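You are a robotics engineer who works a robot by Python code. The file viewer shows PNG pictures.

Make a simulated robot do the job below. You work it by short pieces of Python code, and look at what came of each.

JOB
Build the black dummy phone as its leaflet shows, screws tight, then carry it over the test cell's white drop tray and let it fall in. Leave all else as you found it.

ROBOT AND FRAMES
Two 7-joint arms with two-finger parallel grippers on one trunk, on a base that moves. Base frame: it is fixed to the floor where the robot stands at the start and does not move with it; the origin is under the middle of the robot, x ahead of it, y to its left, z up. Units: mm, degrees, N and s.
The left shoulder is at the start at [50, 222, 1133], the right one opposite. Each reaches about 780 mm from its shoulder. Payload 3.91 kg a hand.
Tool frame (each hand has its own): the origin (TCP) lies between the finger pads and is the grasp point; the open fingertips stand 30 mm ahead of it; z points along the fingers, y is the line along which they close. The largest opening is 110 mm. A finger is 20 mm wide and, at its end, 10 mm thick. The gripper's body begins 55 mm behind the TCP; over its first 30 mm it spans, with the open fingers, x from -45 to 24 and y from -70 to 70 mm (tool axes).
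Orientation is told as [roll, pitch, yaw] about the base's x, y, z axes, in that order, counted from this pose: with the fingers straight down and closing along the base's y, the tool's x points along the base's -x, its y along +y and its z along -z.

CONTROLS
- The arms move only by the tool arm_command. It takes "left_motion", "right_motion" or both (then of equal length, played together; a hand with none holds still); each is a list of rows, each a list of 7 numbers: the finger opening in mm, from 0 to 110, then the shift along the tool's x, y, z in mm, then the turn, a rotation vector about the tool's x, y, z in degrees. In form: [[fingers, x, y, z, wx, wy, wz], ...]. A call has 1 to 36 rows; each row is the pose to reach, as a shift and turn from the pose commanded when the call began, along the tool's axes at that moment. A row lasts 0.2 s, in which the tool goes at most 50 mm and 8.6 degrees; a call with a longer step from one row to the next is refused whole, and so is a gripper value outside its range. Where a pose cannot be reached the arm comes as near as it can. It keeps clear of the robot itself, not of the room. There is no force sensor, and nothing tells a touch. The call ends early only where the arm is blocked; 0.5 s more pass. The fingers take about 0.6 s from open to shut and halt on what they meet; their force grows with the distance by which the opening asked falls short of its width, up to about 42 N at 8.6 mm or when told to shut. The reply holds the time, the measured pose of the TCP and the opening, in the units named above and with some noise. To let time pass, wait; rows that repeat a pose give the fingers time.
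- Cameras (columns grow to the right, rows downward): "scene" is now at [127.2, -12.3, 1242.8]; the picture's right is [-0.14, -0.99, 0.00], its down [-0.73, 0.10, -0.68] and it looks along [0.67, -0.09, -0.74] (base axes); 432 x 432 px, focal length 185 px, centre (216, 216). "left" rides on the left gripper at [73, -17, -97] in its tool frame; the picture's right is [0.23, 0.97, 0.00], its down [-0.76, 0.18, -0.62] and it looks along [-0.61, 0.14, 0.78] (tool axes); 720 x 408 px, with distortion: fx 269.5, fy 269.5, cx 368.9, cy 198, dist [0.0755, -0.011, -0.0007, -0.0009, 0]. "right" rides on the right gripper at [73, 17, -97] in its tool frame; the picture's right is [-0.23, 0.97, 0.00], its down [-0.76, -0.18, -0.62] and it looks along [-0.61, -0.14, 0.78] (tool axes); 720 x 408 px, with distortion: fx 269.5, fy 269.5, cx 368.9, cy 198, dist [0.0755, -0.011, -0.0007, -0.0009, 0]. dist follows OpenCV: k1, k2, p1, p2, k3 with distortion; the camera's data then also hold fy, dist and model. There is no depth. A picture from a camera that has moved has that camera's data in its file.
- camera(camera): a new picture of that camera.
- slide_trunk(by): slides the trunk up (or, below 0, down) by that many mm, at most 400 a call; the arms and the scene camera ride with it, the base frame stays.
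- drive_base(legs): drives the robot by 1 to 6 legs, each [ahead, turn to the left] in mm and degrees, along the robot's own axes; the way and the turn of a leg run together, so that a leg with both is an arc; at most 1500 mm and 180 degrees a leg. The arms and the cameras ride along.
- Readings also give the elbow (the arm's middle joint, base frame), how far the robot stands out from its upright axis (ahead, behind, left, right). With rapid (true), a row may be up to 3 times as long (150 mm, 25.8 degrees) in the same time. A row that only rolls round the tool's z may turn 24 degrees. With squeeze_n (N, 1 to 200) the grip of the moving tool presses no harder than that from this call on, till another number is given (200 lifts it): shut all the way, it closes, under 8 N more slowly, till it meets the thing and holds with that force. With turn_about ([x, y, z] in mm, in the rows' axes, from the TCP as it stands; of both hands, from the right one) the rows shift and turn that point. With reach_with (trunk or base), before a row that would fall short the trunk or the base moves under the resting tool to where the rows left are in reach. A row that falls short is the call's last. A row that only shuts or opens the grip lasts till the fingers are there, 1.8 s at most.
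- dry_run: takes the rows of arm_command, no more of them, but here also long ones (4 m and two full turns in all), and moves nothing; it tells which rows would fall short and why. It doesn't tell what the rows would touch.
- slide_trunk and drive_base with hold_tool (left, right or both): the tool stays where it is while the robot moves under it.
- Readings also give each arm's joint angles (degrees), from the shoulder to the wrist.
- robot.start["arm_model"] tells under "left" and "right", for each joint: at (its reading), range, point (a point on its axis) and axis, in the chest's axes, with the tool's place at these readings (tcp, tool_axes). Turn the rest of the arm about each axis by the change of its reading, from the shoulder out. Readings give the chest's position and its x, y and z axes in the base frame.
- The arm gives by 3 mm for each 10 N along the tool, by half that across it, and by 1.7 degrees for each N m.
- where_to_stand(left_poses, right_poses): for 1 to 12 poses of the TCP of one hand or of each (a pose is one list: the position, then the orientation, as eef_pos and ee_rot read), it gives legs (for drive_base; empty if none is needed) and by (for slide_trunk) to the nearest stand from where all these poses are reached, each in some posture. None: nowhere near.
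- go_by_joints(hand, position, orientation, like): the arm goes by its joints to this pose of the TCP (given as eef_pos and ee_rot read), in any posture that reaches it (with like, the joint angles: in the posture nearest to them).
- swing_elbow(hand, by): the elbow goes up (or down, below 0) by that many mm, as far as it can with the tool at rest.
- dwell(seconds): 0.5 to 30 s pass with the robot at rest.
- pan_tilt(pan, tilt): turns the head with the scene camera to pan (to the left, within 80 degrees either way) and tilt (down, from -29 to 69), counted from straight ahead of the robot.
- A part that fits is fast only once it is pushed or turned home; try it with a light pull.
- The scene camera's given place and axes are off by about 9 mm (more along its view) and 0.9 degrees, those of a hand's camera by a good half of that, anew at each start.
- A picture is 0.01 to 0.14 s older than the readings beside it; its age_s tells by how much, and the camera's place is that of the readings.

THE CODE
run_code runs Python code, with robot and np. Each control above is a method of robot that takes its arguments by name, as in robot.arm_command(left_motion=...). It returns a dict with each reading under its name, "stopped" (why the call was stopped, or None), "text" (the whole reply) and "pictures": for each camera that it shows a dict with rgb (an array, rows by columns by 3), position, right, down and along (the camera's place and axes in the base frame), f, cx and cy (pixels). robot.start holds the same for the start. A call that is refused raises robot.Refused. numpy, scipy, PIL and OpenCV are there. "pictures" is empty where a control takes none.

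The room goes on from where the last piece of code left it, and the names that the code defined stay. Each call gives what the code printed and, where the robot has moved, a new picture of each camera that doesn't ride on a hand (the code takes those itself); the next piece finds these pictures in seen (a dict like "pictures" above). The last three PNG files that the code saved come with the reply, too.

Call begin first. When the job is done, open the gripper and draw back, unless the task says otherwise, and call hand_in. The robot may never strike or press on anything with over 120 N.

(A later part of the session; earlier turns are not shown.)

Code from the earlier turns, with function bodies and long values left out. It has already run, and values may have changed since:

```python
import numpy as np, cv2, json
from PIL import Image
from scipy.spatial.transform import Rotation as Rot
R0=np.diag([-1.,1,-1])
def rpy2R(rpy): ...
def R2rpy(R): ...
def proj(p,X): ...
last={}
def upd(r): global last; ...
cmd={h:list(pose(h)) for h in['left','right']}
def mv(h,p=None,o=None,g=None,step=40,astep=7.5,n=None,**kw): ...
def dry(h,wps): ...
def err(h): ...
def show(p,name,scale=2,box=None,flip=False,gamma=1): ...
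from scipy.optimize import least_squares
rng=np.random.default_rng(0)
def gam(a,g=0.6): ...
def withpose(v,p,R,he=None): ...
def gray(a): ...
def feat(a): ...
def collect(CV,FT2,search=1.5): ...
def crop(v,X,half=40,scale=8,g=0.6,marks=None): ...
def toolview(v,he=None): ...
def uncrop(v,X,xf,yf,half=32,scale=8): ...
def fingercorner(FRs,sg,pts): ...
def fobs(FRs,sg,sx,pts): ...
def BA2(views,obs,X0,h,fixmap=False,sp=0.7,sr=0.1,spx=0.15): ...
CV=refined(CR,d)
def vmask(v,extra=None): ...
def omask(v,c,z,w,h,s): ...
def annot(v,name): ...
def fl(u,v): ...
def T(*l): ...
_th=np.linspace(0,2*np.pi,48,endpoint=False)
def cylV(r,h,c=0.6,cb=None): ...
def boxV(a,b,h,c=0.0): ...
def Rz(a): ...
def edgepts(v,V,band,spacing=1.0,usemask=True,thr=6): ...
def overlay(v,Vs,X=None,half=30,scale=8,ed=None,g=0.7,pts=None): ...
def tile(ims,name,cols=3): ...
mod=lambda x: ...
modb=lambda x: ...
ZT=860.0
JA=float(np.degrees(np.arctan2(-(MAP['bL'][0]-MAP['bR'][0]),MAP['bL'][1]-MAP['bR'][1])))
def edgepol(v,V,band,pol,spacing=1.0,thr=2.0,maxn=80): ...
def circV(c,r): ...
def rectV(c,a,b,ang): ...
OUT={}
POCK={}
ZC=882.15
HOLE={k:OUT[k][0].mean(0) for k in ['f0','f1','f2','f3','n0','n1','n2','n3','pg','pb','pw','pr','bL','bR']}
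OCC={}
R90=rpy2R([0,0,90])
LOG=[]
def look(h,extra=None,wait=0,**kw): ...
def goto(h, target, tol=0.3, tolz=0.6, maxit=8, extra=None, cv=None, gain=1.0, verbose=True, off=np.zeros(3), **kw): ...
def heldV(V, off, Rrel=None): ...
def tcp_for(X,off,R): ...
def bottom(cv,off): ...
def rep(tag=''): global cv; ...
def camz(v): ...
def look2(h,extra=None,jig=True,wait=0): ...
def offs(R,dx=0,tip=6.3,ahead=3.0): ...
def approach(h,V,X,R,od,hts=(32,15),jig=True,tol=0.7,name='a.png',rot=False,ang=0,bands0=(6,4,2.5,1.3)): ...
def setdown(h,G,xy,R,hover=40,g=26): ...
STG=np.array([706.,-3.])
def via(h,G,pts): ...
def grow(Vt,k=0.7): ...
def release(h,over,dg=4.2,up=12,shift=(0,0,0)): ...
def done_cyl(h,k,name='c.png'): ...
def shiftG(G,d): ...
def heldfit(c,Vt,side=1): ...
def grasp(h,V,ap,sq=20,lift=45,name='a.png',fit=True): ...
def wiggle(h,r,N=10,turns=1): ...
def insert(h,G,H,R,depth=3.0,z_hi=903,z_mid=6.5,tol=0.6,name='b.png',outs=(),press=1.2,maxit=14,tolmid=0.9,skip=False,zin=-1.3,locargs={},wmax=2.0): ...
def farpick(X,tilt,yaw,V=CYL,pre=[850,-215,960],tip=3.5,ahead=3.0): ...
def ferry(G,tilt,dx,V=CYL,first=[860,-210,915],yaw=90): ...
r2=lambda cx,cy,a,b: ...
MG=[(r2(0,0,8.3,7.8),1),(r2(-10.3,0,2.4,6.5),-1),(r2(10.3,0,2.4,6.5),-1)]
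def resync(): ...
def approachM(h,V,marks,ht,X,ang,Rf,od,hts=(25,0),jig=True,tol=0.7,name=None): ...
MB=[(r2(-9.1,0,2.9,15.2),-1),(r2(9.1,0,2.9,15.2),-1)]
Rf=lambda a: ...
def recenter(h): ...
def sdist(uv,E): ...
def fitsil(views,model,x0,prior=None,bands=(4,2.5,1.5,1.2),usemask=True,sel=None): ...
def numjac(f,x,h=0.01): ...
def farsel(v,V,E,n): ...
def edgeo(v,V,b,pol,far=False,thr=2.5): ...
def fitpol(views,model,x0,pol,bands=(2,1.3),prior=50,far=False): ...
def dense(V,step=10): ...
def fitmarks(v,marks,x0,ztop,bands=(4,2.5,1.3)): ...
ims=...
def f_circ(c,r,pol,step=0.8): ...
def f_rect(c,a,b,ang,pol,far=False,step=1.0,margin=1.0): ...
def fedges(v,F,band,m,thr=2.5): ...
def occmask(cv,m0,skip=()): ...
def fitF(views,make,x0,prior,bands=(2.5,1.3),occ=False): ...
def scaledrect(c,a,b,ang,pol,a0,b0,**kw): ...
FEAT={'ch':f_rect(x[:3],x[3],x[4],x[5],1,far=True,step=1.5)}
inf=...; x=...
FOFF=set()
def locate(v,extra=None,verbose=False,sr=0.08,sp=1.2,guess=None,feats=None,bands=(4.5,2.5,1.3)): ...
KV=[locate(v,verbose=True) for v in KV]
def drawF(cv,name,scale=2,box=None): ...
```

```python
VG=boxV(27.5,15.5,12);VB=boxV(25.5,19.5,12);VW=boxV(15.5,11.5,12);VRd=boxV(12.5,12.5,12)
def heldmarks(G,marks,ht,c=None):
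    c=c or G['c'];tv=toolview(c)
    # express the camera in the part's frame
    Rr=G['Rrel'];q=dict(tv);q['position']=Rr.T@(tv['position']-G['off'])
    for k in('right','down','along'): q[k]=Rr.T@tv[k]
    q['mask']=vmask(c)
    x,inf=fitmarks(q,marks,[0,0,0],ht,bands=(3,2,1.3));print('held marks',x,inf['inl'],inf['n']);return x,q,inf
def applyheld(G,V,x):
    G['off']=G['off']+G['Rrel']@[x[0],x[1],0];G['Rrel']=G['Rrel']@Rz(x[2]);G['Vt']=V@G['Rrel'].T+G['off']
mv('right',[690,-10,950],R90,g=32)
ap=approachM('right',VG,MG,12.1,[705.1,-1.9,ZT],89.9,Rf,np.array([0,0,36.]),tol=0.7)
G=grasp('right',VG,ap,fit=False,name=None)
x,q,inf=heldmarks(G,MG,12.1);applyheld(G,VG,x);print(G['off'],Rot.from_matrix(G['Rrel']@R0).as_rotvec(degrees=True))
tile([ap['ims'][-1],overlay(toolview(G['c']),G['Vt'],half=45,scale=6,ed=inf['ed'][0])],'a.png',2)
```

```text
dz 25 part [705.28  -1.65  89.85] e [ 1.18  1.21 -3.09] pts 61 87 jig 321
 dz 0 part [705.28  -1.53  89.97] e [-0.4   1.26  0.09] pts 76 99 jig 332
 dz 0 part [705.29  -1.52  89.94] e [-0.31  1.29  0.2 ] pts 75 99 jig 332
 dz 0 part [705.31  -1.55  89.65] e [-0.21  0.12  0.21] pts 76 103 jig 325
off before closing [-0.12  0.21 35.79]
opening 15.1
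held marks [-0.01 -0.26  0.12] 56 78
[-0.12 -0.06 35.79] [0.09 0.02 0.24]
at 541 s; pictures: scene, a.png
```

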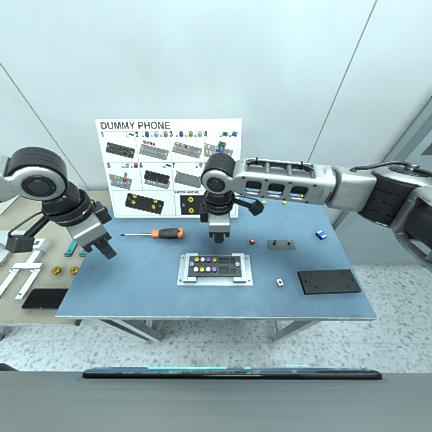

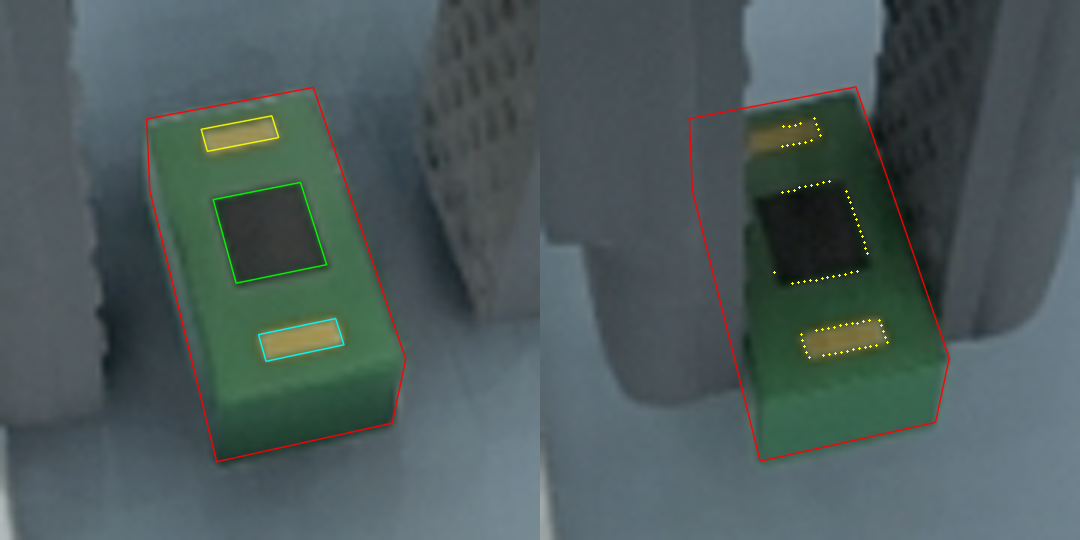

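```python
RJ=rpy2R([0,0,90+JA])
OUT.update({k:(rectV(HOLE[k],POCK[k][2],POCK[k][3],JA),1) for k in POCK})
ok,b,over=insert('right',G,HOLE['pg'],RJ,outs=['pg']);print(ok)
assert ok
release('right',over)
def done_box(h,k,V,ang,name='c.png'):
    FOFF.add(k);Vw=V@Rz(ang).T+HOLE[k]-[0,0,3];OCC[k]=grow(np.c_[Vw[:,:2],np.maximum(Vw[:,2],ZC)],0.8)
    cv=look(h,verbose=True);tile([overlay(cv,[np.c_[Vw[:,:2],np.maximum(Vw[:,2],ZC)]],half=60,scale=7)],name,1);return cv
mv('right',g=60)
cv=done_box('right','pg',VG,90+JA)
print(fitmarks(cv,MG,[*HOLE['pg'][:2],90+JA],ZC+9.1)[0],HOLE['pg'])
```

```text
mid [-0.74 -0.52  0.21] 317 338 [ 0.15  0.06 89.62]
low [-0.45 -0.42 -0.18] 304
   b [0.39 0.3  1.9 ] over 1.1 284 
   b [0.34 0.15 0.94] over 0.2 292 
   b [-0.21  0.36 -0.15] over 0.2 294 
   b [-0.19 -0.06 -0.47] over 1.0 281 
   b [-0.19 -0.03 -1.34] over 1.2 284 
   b [-0.19 -0.02 -2.97] over 0.8 282 in
   b [-0.1   0.06 -3.27] over 1.7 281 in
True
open 19.0
loc [651.02 -15.89 951.14] [ 0.15  0.01 89.77] vs meas [ 0.9  -0.07 -0.46 -0.01  0.05  0.17] n 408 372 med 0.09 sd [0.11 0.05 0.1 ] {'ch': 140, 'pb': 74, 'pw': 52, 'pr': 48, 'bL': 20, 'bR': 19, 'bLo': 18, 'bRo': 37}
[650.09 -14.61  89.81] [650.04 -14.76 882.15]
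at 551 s; pictures: scene, b.png, c.png
```

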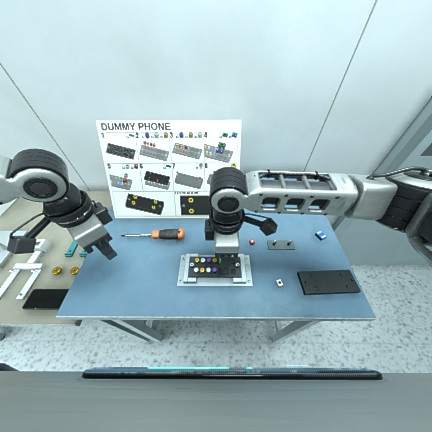

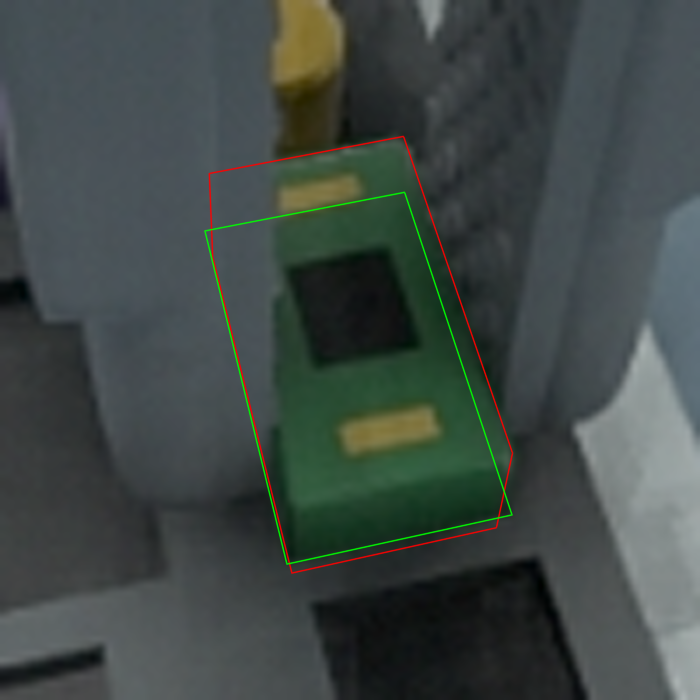

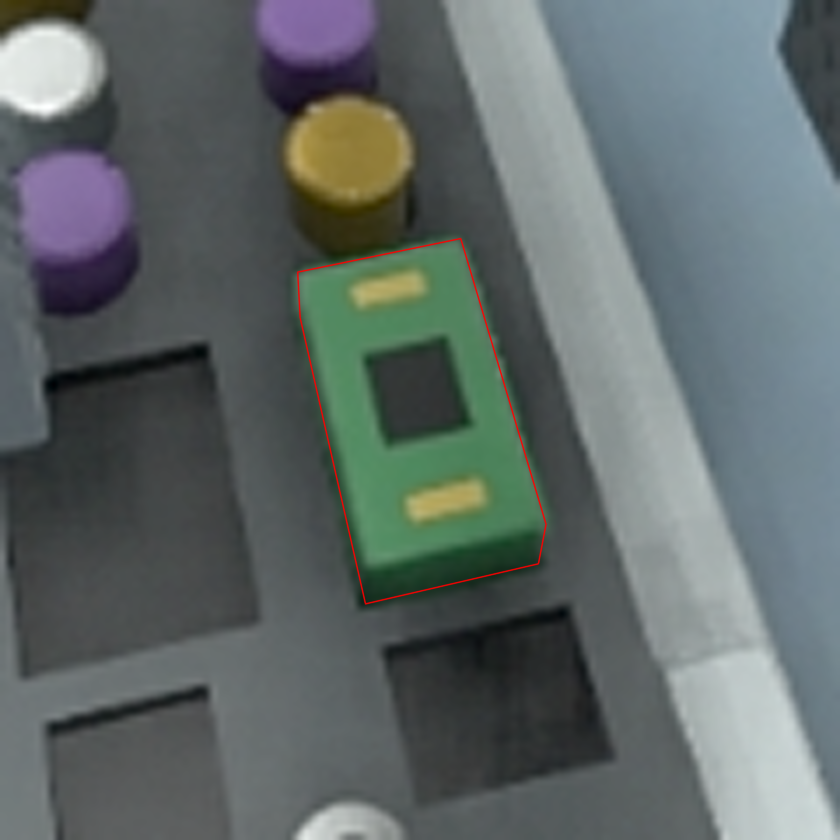

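```python
mv('right',[680,-80,975],g=36);mv('right',[740,-310,950],Rf(25.2))
ap=approachM('right',VB,MB,12.1,[744.7,-320.4,ZT],25.2,Rf,np.array([0,0,35.]),jig=False,tol=1.0)
G=grasp('right',VB,ap,fit=False,name=None)
assert 18<G['c']['open']<20.5
via('right',G,[([740,-140,920],R90)])
b=setdown('right',G,STG+[3,0],R90,hover=50,g=34)
ap=approachM('right',VB,MB,12.1,[b[0],b[1],ZT],90,Rf,np.array([0,0,39.4]),hts=(14,0),tol=0.7,name='a.png')
```

```text
dz 25 part [ 743.51 -320.18   25.61] e [-1.55  0.87 -2.21] pts 109 109 jig 0
 dz 0 part [ 744.94 -320.31   25.64] e [ 0.21  1.43 -1.54] pts 121 125 jig 0
 dz 0 part [ 744.48 -319.96   25.73] e [-0.5   0.25  1.05] pts 125 125 jig 0
 dz 0 part [ 743.34 -320.72   25.68] e [-1.03 -0.33  1.28] pts 122 129 jig 0
 dz 0 part [ 742.97 -319.98   25.68] e [-1.27 -1.17 -0.54] pts 42 64 jig 0
 dz 0 part [ 742.47 -319.59   25.36] e [-0.84  1.52 -0.23] pts 43 64 jig 0
off before closing [ 0.1   1.74 35.23]
opening 18.9
set down at [710.08  -3.87 859.83]
 dz 14 part [709.6   -1.2   89.97] e [-0.83  3.18 -1.58] pts 112 112 jig 266
 dz 0 part [709.6   -1.18  89.92] e [-0.47 -1.94 -0.32] pts 124 124 jig 224
 dz 0 part [709.63  -1.15  89.98] e [-0.57  0.15 -0.04] pts 121 121 jig 233
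at 572 s; pictures: scene, a.png
```

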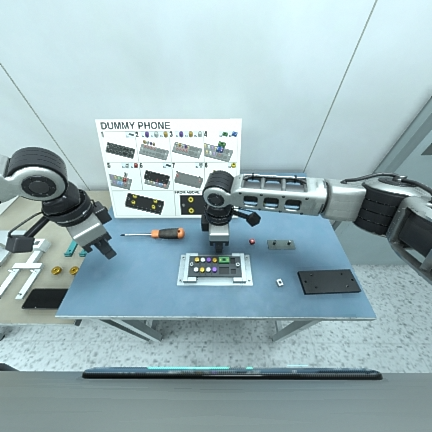

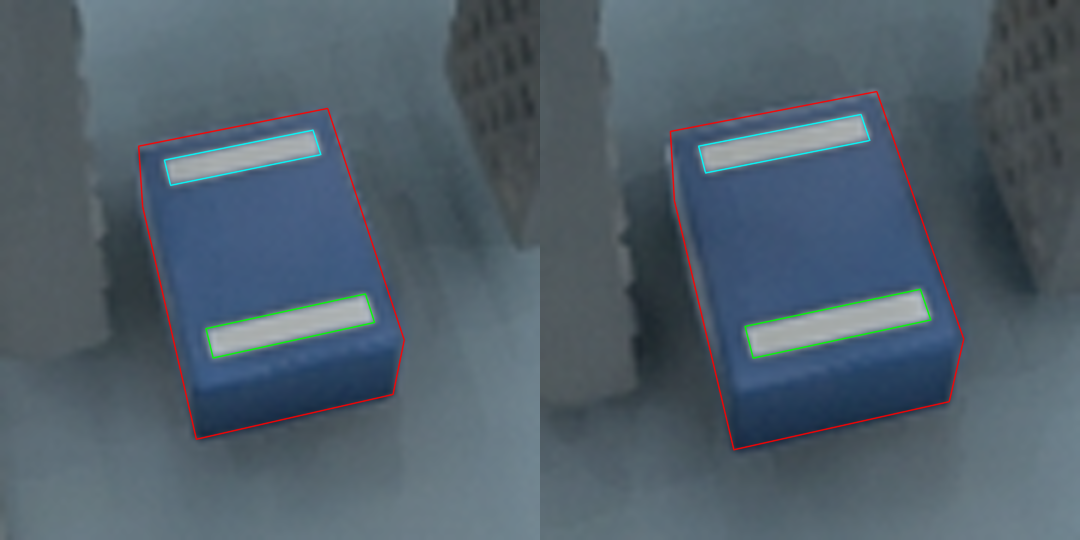

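```python
G=grasp('right',VB,ap,sq=10,lift=8,fit=False,name=None)
x,q,inf=heldmarks(G,MB,12.1)
tile([ap['ims'][-1],overlay(toolview(G['c']),G['Vt'],half=45,scale=6,ed=inf['ed'][0])],'a.png',2)
```

```text
off before closing [-0.15  0.57 39.44]
opening 19.6
held marks [-0.05 -0.07 -0.11] 104 104
at 574 s; pictures: scene, a.png
```

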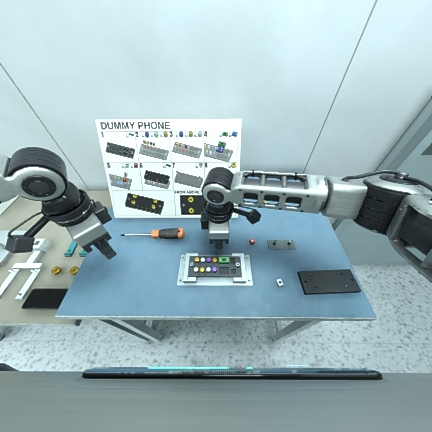

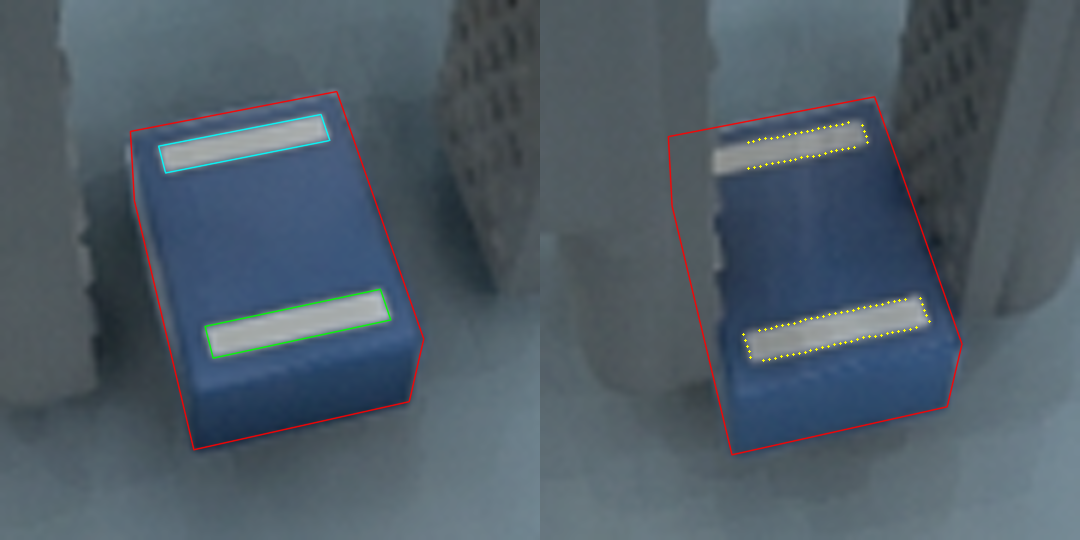

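```python
applyheld(G,VB,x)
mv('right',cmd['right'][0]+[0,0,36],step=15)
off=G['off'];ex=[grow(G['Vt'])];H=HOLE['pb'].copy();RJ=rpy2R([0,0,90+JA-0.1])
mv('right',[H[0],H[1],902]-RJ@off,RJ,step=20)
cv,e=goto('right',H+[0,0,6],tol=0.9,tolz=1,extra=ex,off=off,verbose=False,maxit=5);print(e,cv['inl'],cv['nf'],cv['sd'],R2rpy(cv['tool'][1]))
def finealign(h,H,off,ex,zlo,zhi,tol,maxit=20,cv=None,**kw):
    zt=(zlo+zhi)/2
    for k in range(maxit):
        if cv is None: cv=look(h,ex,**kw)
        b=bottom(cv,off)-H;print('  b',b,'cmd',cmd[h][0]+cmd[h][1]@off-H,cv['inl'],'%.2f'%R2rpy(cv['tool'][1])[2])
        if np.abs(b[:2]).max()<tol and zlo<b[2]<zhi: return True,cv,b
        d=np.r_[-b[:2],zt-b[2]]
        if zlo<b[2]<zhi: d[2]=0
        d=d*(1.0 if np.abs(d).max()>1.5 else 0.7)+np.r_[rng.normal(0,0.1,2),0]
        # never command more than 1.5 mm under the aim
        zc=(cmd[h][0]+cmd[h][1]@off-H)[2]+d[2]-zbias[0]
        if zc<zlo-1.5: d[2]+=zlo-1.5-zc
        mv(h,cmd[h][0]+d);cv=None
    return False,cv,b
zbias=[np.mean([l[1][2]-l[2][2] for l in LOG[-2:]])]
ok,cv,b=finealign('right',H,off,ex,0.3,1.6,0.45,cv=cv)
p,Rt=cv['tool'];tile([overlay(cv,[G['Vt']@Rt.T+p,OUT['pb'][0]],half=50,scale=7)],'a.png',1);print(cv['sd'])
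```

```text
[-0.27 -0.05 -0.09] 206 212 [0.07 0.07 0.14] [-0.11  0.12 89.64]
  b [0.27 0.05 6.09] cmd [-0.07  1.69  5.59] 206 89.64
  b [0.33 0.91 1.22] cmd [-0.21  1.65  0.45] 193 89.68
  b [ 0.35 -0.12  1.19] cmd [-0.35  0.95  0.45] 181 89.66
[0.06 0.06 0.14]
at 579 s; pictures: scene, a.png
```

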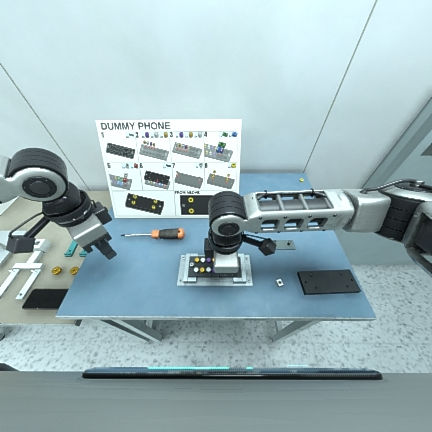

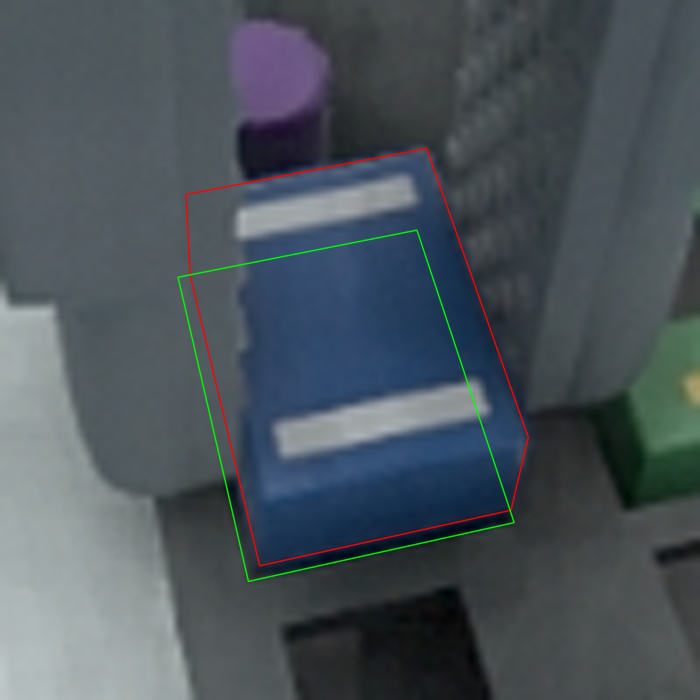

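```python
ok,cv,b=finealign('right',H,off,ex,-1.2,-0.25,0.4,cv=cv,maxit=10);print(ok)
p,Rt=cv['tool'];tile([overlay(cv,[G['Vt']@Rt.T+p,OUT['pb'][0]],half=50,scale=7)],'a.png',1)
```

```text
b [ 0.35 -0.12  1.19] cmd [-0.35  0.95  0.45] 181 89.66
  b [0.31 0.03 0.21] cmd [-0.56  1.11 -1.46] 177 89.62
  b [0.33 0.03 0.26] cmd [-0.73  1.14 -2.11] 178 89.57
  b [0.34 0.03 0.2 ] cmd [-1.04  0.93 -2.8 ] 179 89.58
  b [0.34 0.03 0.2 ] cmd [-1.38  1.07 -3.2 ] 177 89.58
  b [0.37 0.06 0.05] cmd [-1.49  1.02 -3.2 ] 179 89.57
  b [0.37 0.06 0.07] cmd [-1.78  1.08 -3.2 ] 176 89.55
  b [0.37 0.05 0.04] cmd [-2.06  0.91 -3.2 ] 176 89.59
  b [ 0.39  0.08 -0.04] cmd [-2.19  0.92 -3.2 ] 173 89.57
  b [0.39 0.07 0.02] cmd [-2.72  0.84 -3.2 ] 174 89.54
False
Traceback (most recent call last):
  File "code82", line 3, in <module>
    p,Rt=cv['tool'];tile([overlay(cv,[G['Vt']@Rt.T+p,OUT['pb'][0]],half=50,scale=7)],'a.png',1)
         ~~^^^^^^^^
TypeError: 'NoneType' object is not subscriptable
at 582 s; pictures: scene
```

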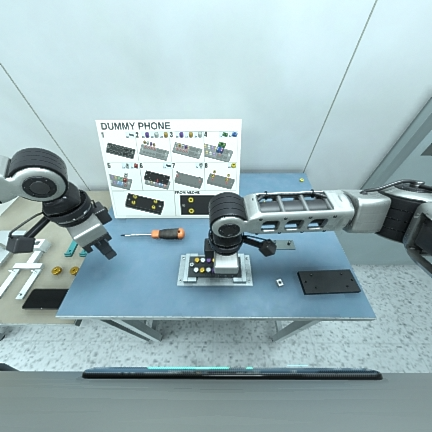

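```python
cv=look('right',ex);print(bottom(cv,off)-H,cv['tool'][0]-cv['pose'][0],last['right_opening'])
x,q,inf=heldmarks(G,MB,12.1,cv)
p,Rt=cv['tool'];ims=[overlay(cv,[G['Vt']@Rt.T+p,OUT['pb'][0]],half=50,scale=7)]
mv('right',cmd['right'][0]+[1.8,0,3.6]);cv=look('right',ex);print(bottom(cv,off)-H,cv['tool'][0]-cv['pose'][0])
x,q,inf=heldmarks(G,MB,12.1,cv)
p,Rt=cv['tool'];ims+=[overlay(cv,[G['Vt']@Rt.T+p,OUT['pb'][0]],half=50,scale=7)];tile(ims,'a.png',2)
```

```text
[0.35 0.03 0.16] [ 0.25 -0.68 -0.06] 19.6
held marks [-0.   -0.01 -0.05] 104 104
[ 0.73 -0.31  2.13] [-0.19 -0.9   0.21]
held marks [-0.   -0.01 -0.  ] 104 104
at 583 s; pictures: scene, a.png
```

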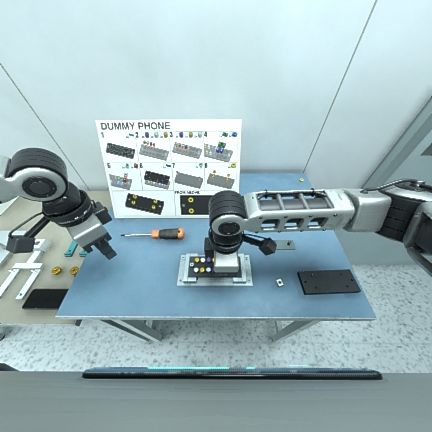

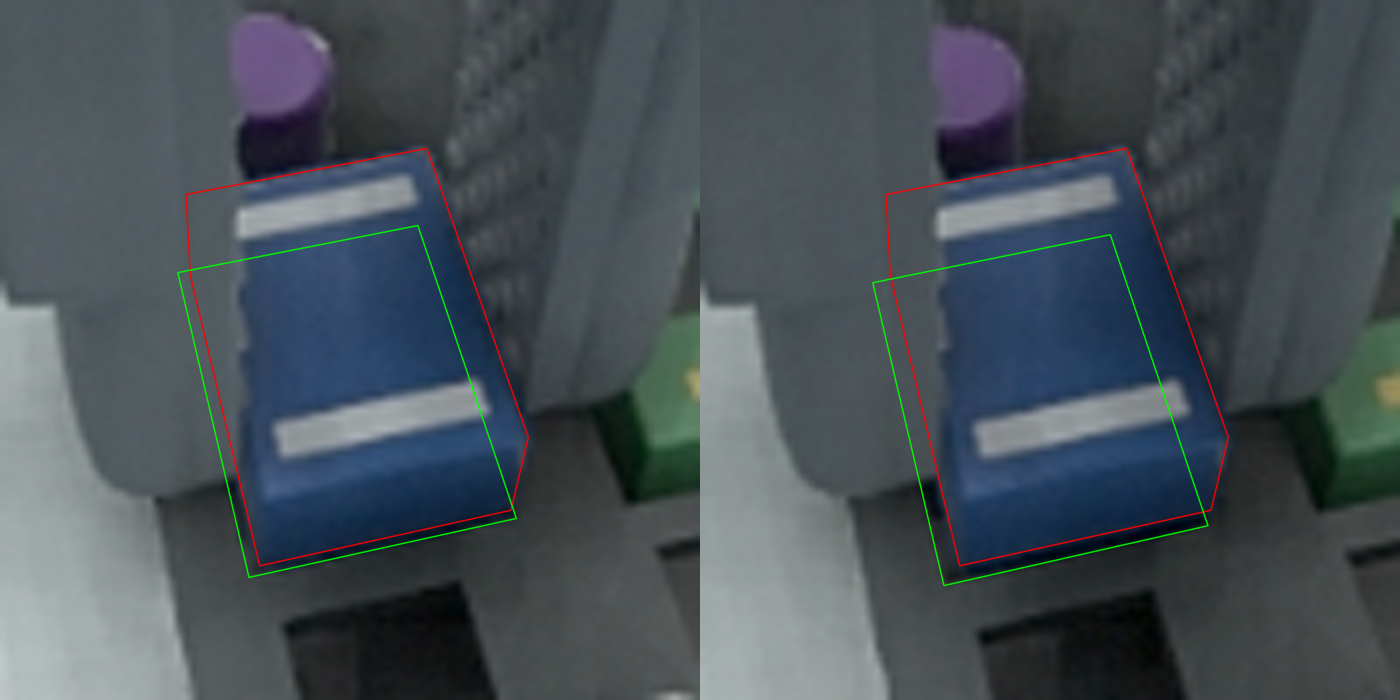

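```python
ok,cv,b=finealign('right',H+[-0.1,0,0],off,ex,0.6,1.9,0.28,cv=cv,maxit=25);print(ok)
if ok:
    for k in range(3):
        mv('right',cmd['right'][0]+[0,0,-0.9]);cv=look('right',ex);b=bottom(cv,off)-H;print('down',b,cmd['right'][0]+RJ@off-H)
        if b[2]<-0.4: break
```

```text
b [ 0.83 -0.31  2.13] cmd [-1.07  0.83  0.4 ] 184 89.37
  b [ 0.9  -0.13  1.34] cmd [-1.64  0.99 -0.22] 183 89.37
  b [-0.11 -0.12  1.42] cmd [-2.28  1.11 -0.22] 180 89.40
True
down [-0.27 -0.16  0.43] [-2.38  1.11 -1.12]
down [-0.29 -0.15  0.37] [-2.38  1.11 -2.02]
down [-0.26 -0.14  0.27] [-2.38  1.11 -2.92]
at 585 s; pictures: scene
```

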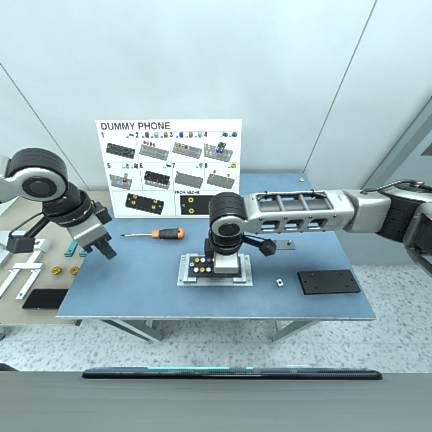

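```python
mv('right',cmd['right'][0]+[0,0,0.8]);cv=look('right',ex);b=bottom(cv,off)-H;print(b)
assert abs(b[:2]).max()<0.4
mv('right',g=last['right_opening']+3.6,n=3)
cv=look('right',[grow(G['Vt'],2)],wait=0.5);print(bottom(cv,off)-H,last['right_opening'])
Vw=VB@Rz(90+JA).T+H
print(fitmarks(cv,MB,[*H[:2],90+JA],ZC+9.1),)if False else None
tile([overlay(cv,[Vw-[0,0,3]]+[np.c_[m,np.zeros(4)]@Rz(90+JA).T+H+[0,0,9.1] for m,_ in MB],half=50,scale=7)],'a.png',1)
```

```text
[-0.27 -0.17  0.29]
[-1.2  -0.32  0.25] 23.2
at 587 s; pictures: scene, a.png
```

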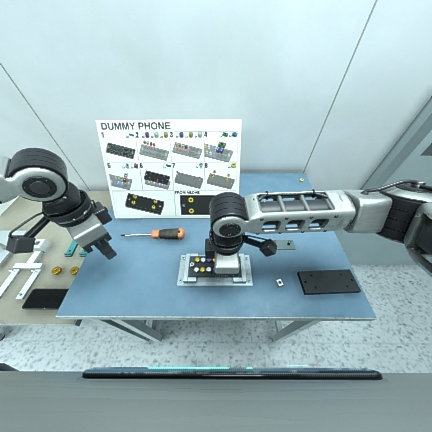

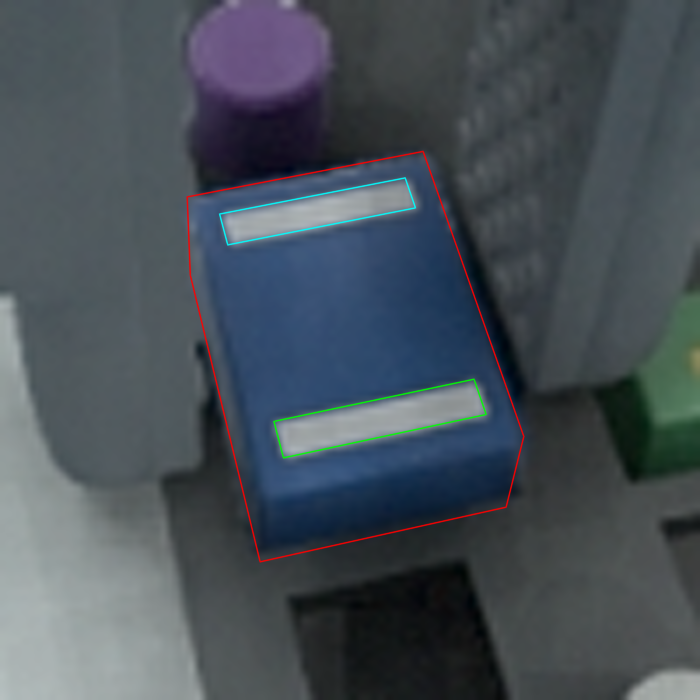

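```python
mv('right',cmd['right'][0]+[0,0,10],step=5);mv('right',cmd['right'][0]+[0,0,22],g=110)
cv=done_box('right','pb',VB,90+JA)
K2=[cv]
for p,o in [([636,-25,945],[0,-25,90]),([640,0,950],[0,0,0])]:
    mv('right',p,o);K2.append(look('right',wait=0.5,verbose=True))
def markF(marks,x):
    out=[]
    for M,pol in marks:
        c=M.mean(0);F=f_rect([c[0],c[1],0],np.ptp(M[:,0]),np.ptp(M[:,1]),0,pol,step=0.7,margin=0.7)
        Rm=Rot.from_euler('zxy',[x[3],x[4] if len(x)>4 else 0,x[5] if len(x)>4 else 0],degrees=True).as_matrix()
        F['X']=F['X']@Rm.T+x[:3];F['N']=F['N']@Rm.T;out.append(F)
    return out
for k,M in [('pg',MG),('pb',MB)]:
    x,inf=fitF(K2,lambda x:markF(M,x),[*HOLE[k][:2],ZC+9.1,90+JA,0,0],[1,1,2,2,10,10]);print(k,x,HOLE[k],inf['inl'],inf['n'],inf['sd'])
    x,inf=fitF(K2,lambda x:markF(M,x),x[:4],[1,1,2,2])
    for i,F in enumerate(markF(M,x)): F['top']=True;FEAT[k+str(i)]=F
show(K2[2],'a.png',4,(230,0,560,220),flip=True);
```

```text
loc [620.52 -14.3  952.36] [-0.22 -0.01 89.45] vs meas [-0.92 -0.16 -0.94 -0.09 -0.01 -0.05] n 319 312 med 0.06 sd [0.08 0.06 0.16] {'ch': 125, 'pw': 51, 'pr': 48, 'bL': 20, 'bR': 19, 'bLo': 19, 'bRo': 37}
loc [635.34 -25.91 946.41] [ -0.27 -24.94  89.88] vs meas [-0.27  0.69  1.11 -0.06  0.12  0.14] n 368 330 med 0.09 sd [0.1  0.05 0.08] {'ch': 180, 'pw': 51, 'pr': 48, 'bL': 20, 'bR': 19, 'bLo': 13, 'bRo': 37}
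loc [641.01   0.5  952.08] [-0.24 -0.03 -0.07] vs meas [ 0.15  0.48 -0.52 -0.24 -0.03 -0.08] n 317 284 med 0.08 sd [0.08 0.2  0.06] {'ch': 130, 'pw': 38, 'pr': 36, 'bL': 20, 'bR': 19, 'bLo': 37, 'bRo': 37}
pg [650.11 -14.65 891.37  89.35  -1.2   -1.79] [650.04 -14.76 882.15] 187 240 [0.03 0.04 0.06 0.27 0.3  0.93]
pb [623.2  -14.72 891.28  88.86  -0.07  -0.21] [623.05 -14.46 882.15] 276 276 [0.04 0.02 0.03 0.17 0.15 0.36]
at 594 s; pictures: scene, c.png, a.png
```

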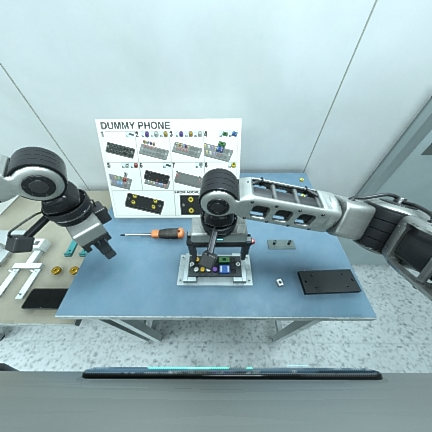

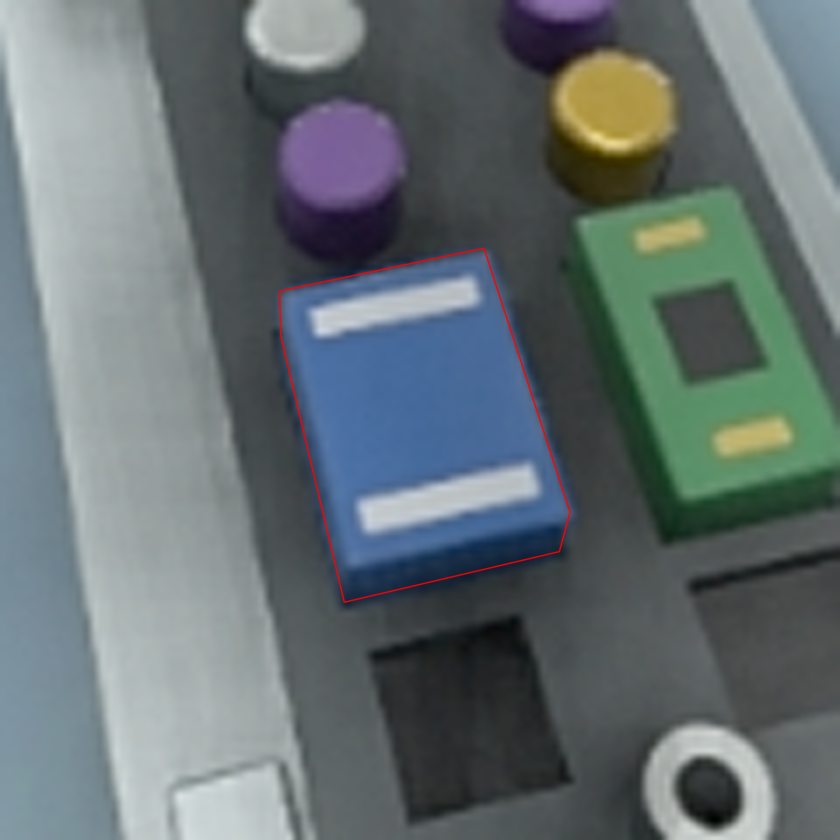

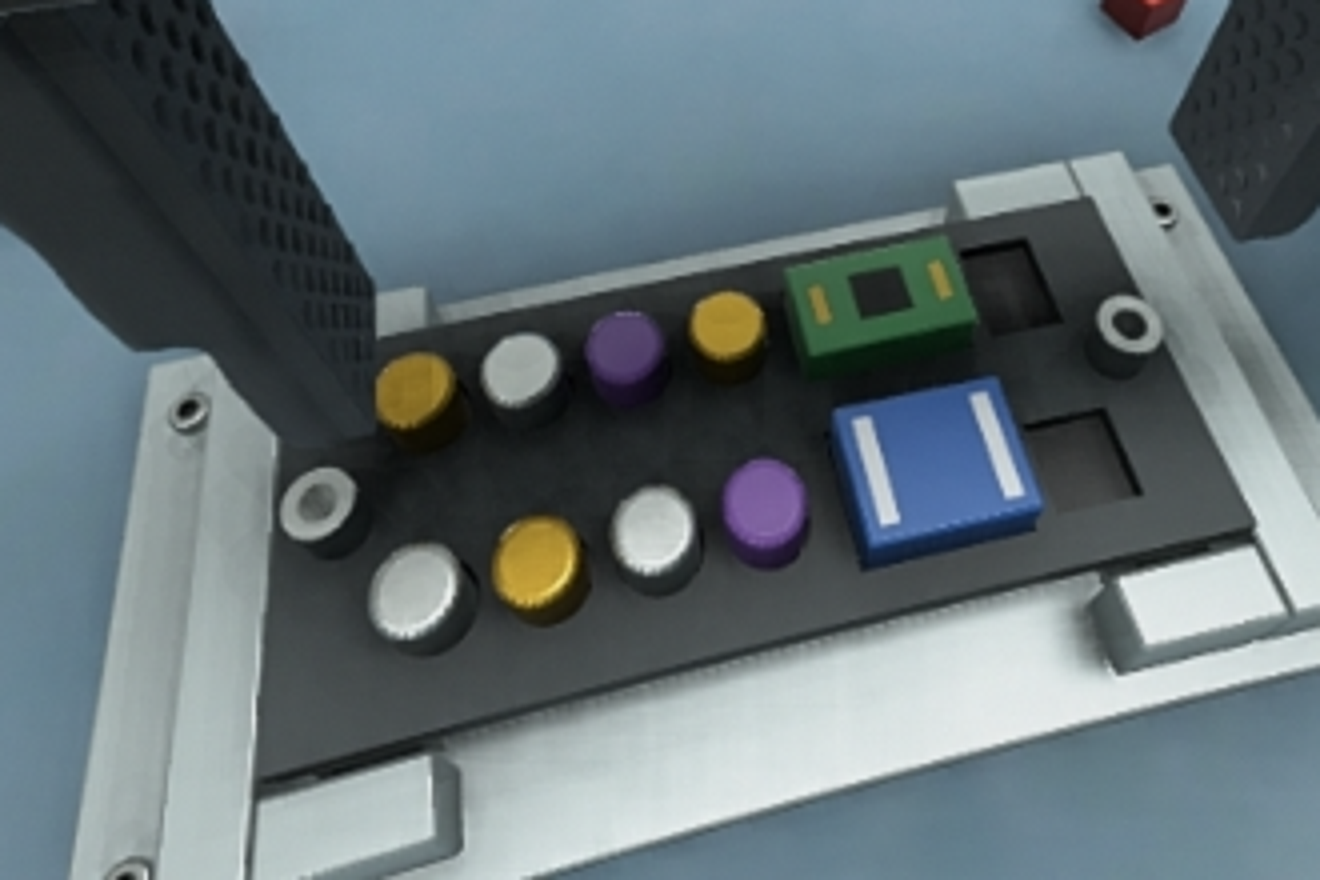

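```python
def topF(a,b,x,dot=None):
    Fs=[f_rect([0,0,0],a,b,0,-1,step=0.7,margin=1.0)]
    if dot: Fs.append(f_circ([0,0,0],dot,1,0.6))
    for F in Fs: F['X']=F['X']@Rz(x[3]).T+x[:3];F['N']=F['N']@Rz(x[3]).T
    return Fs
circ2=lambda r:np.c_[r*np.cos(_th),r*np.sin(_th)]
MW=[(r2(0,0,15.4,11.4),-1),(circ2(3.2),1)]
Rf90=lambda a:rpy2R([0,0,a+90])
mv('right',[610,-120,960],Rf90(13.5),g=32)
ap=approachM('right',VW,MW,12.1,[595.1,-157.5,ZT],13.5,Rf90,np.array([0,0,35.]),jig=False,tol=1.2)
G=grasp('right',VW,ap,fit=False,name='b.png')
assert 14<G['c']['open']<16.5
b=setdown('right',G,STG+[2,0],R90,hover=50,g=32)
WV=[]
mv('right',[b[0]-8,b[1]-12,930],R90,g=50);WV.append(look('right',verbose=True))
RT=rpy2R([0,-30,90])
odv=offs(RT,tip=6.5,ahead=1.5);print(odv)
mv('right',np.array([b[0],b[1],ZT+20])-RT@odv,RT,g=34);WV.append(look('right',verbose=True))
x0,inf=fitmarks(WV[0],MW,[b[0],b[1],0],872.1,bands=(6,4,2,1.3));print(x0,inf['inl'],inf['n'])
xw,inf=fitF(WV,lambda x:topF(15.4,11.4,x,3.2),[x0[0],x0[1],872.1,x0[2]],[1,1,1,2]);print(xw,inf['inl'],inf['n'],inf['sd'])
tile([overlay(v,VW@Rz(xw[3]).T+xw[:3]-[0,0,12],half=35,scale=8) for v in WV],'a.png',2)
```

```text
dz 25 part [ 595.2  -156.51   15.07] e [-2.31  1.22 -3.12] pts 71 103 jig 0
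 dz 0 part [ 595.06 -157.02   15.07] e [-1.49  0.83  0.54] pts 73 104 jig 0
 dz 0 part [ 594.52 -156.76   14.81] e [-0.37 -0.02 -0.65] pts 80 105 jig 0
 dz 0 part [ 594.85 -156.88   15.38] e [ 0.61 -0.06  0.17] pts 81 105 jig 0
off before closing [ 0.22 -0.58 34.83]
opening 15.0
set down at [708.    -4.99 860.01]
loc [700.85 -17.81 932.57] [-0.34  0.13 90.08] vs meas [-0.35  0.34  0.37  0.07 -0.04 -0.12] n 359 304 med 0.10 sd [0.06 0.11 0.17] {'ch': 66, 'pw': 52, 'pr': 47, 'bR': 19, 'bRo': 37, 'pg0': 26, 'pg1': 20, 'pb0': 46, 'pb1': 46}
[11.55 -0.   36.38]
loc [709.02 -14.85 918.59] [ -0.05 -29.91  90.14] vs meas [-1.15  0.41 -1.21  0.01  0.05 -0.03] n 366 268 med 0.17 sd [0.05 0.08 0.13] {'ch': 27, 'pw': 52, 'pr': 26, 'bL': 20, 'bR': 19, 'bLo': 20, 'bRo': 30, 'pg0': 40, 'pg1': 20, 'pg2': 20, 'pb0': 46, 'pb1': 46}
[708.49  -4.21   0.17] 74 95
[708.23  -4.37 872.29   0.27] 153 202 [0.04 0.11 0.11 0.52]
at 612 s; pictures: scene, b.png, a.png
```

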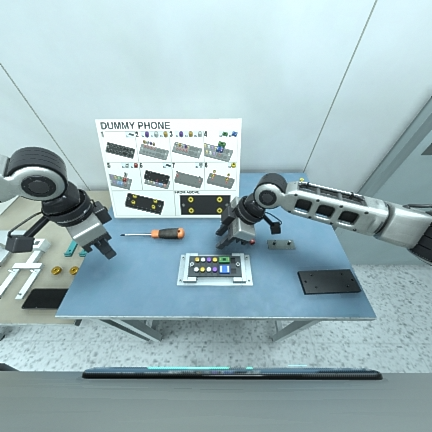

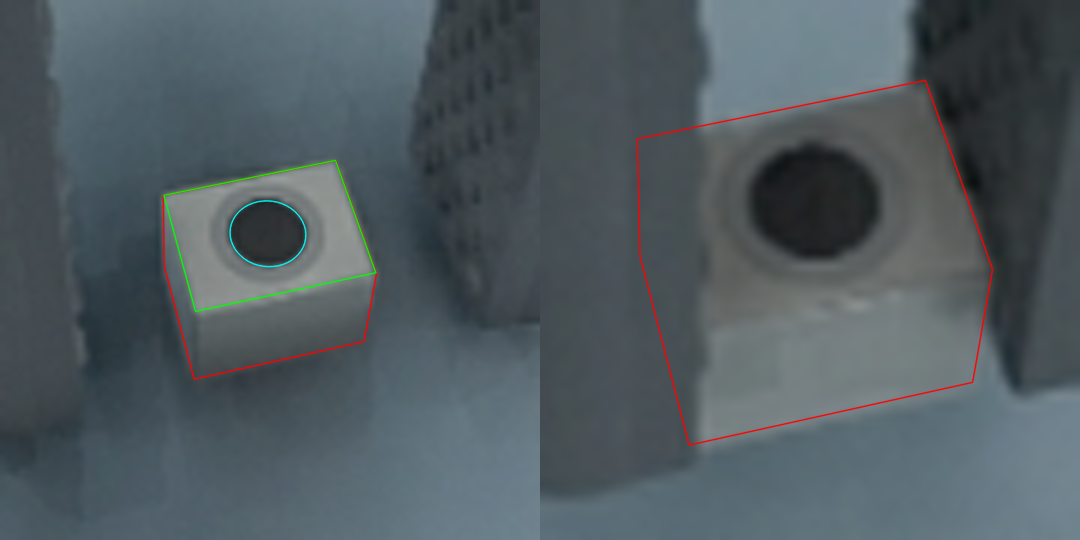

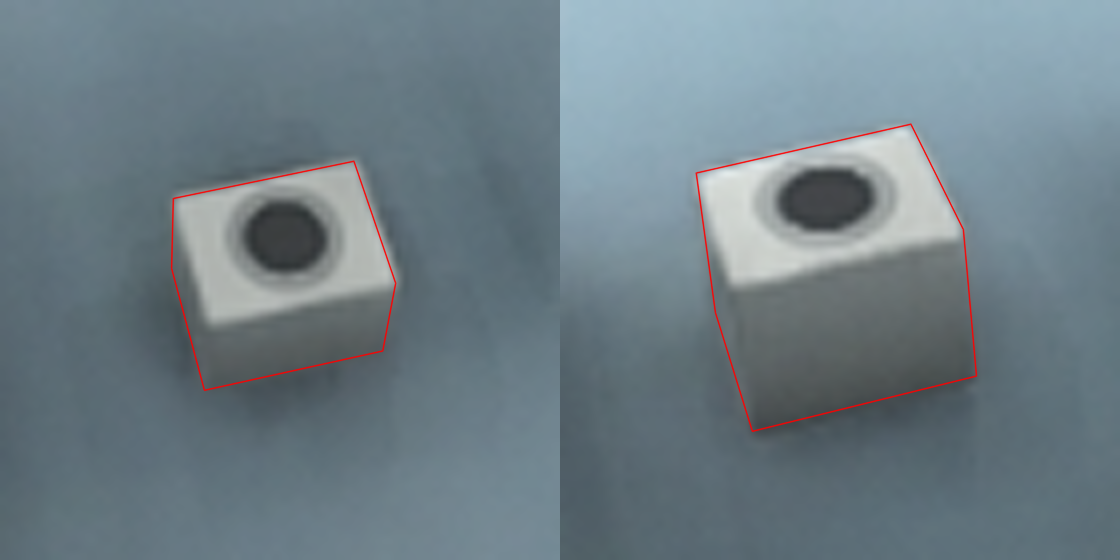

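```python
FOFF|={'pg0','pg1','pg2'}
Xw=np.array([xw[0],xw[1],ZT+0.1])
cv,e=goto('right',Xw+[0,0,8],tol=1.0,tolz=1,off=odv,verbose=False,maxit=3)
cv,e=goto('right',Xw,tol=0.6,tolz=0.45,off=odv,maxit=10,cv=cv)
WV=[locate(v,verbose=True) for v in WV]+[cv]
xw,inf=fitF(WV,lambda x:topF(15.4,11.4,x,3.2),xw,[1,1,1,2]);print(xw,inf['inl'],inf['n'],inf['sd'])
x1,inf=fitF([cv],lambda x:topF(15.4,11.4,[x[0],x[1],xw[2],xw[3]],3.2),xw[:2],[1,1]);print(x1)
ap=dict(X=np.array([xw[0],xw[1],xw[2]-12.15]),a=xw[3],cv=cv,ims=[overlay(cv,VW@Rz(xw[3]).T+xw[:3]-[0,0,12],half=27,scale=10)])
G=grasp('right',VW,ap,sq=15,lift=10,fit=False)
x,q,inf=heldmarks(G,[(circ2(3.2),1)],12.15)
```

```text
it 0 e [-0.   -0.86 -7.66] inl 233 306
  it 1 e [ 0.09 -0.91 -0.31] inl 237 303
  it 2 e [-0.15  0.38 -0.4 ] inl 227 299
loc [700.78 -17.82 932.59] [-0.39  0.07 90.08] vs meas [-0.43  0.32  0.39  0.13 -0.09 -0.12] n 310 276 med 0.10 sd [0.09 0.12 0.23] {'ch': 63, 'pw': 52, 'pr': 47, 'bR': 19, 'bRo': 37, 'pb0': 46, 'pb1': 46}
loc [708.94 -14.76 918.56] [ -0.06 -29.91  90.18] vs meas [-1.23  0.5  -1.24  0.01  0.03 -0.  ] n 287 230 med 0.15 sd [0.05 0.08 0.13] {'ch': 26, 'pw': 52, 'pr': 28, 'bL': 20, 'bR': 19, 'bLo': 20, 'bRo': 30, 'pb0': 46, 'pb1': 46}
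[708.21  -4.28 872.23   0.31] 215 303 [0.03 0.09 0.08 0.38]
[708.22  -4.32]
off before closing [11.35  0.18 36.97]
opening 15.4
held marks [ 0.1   0.38 -0.86] 30 31
at 617 s; pictures: scene, a.png
```

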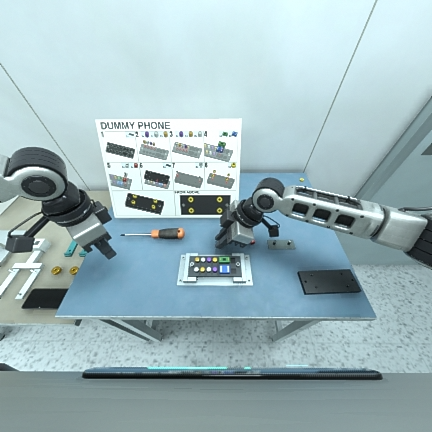

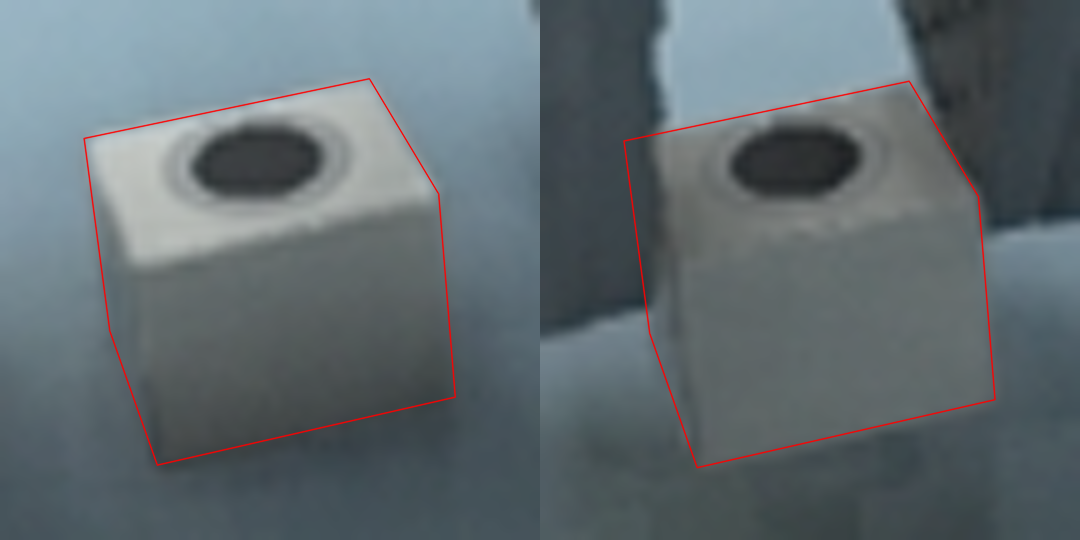

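```python
mv('right',cmd['right'][0]+[0,0,35],step=15)
RTJ=rpy2R([0,-30,90+JA-0.1])
ok,b,over=insert('right',G,HOLE['pw'],RTJ,outs=['pw'],z_mid=8,depth=2.8);print(ok)
```

```text
mid [-0.67 -0.23 -0.47] 259 304 [ -0.16 -29.72  89.14]
low [ 0.48 -0.28 -0.24] 188
   b [-0.36 -0.21  1.2 ] over 0.2 164 
   b [-0.26  0.34  0.13] over 0.2 162 
   b [-0.42 -0.51 -0.77] over 0.4 157 
   b [-0.4  -0.72 -1.72] over 0.6 152 
   b [-0.36 -0.61 -2.88] over 0.6 145 in
   b [-0.1  -0.39 -2.84] over 1.8 148 in
True
at 625 s; pictures: scene, b.png
```

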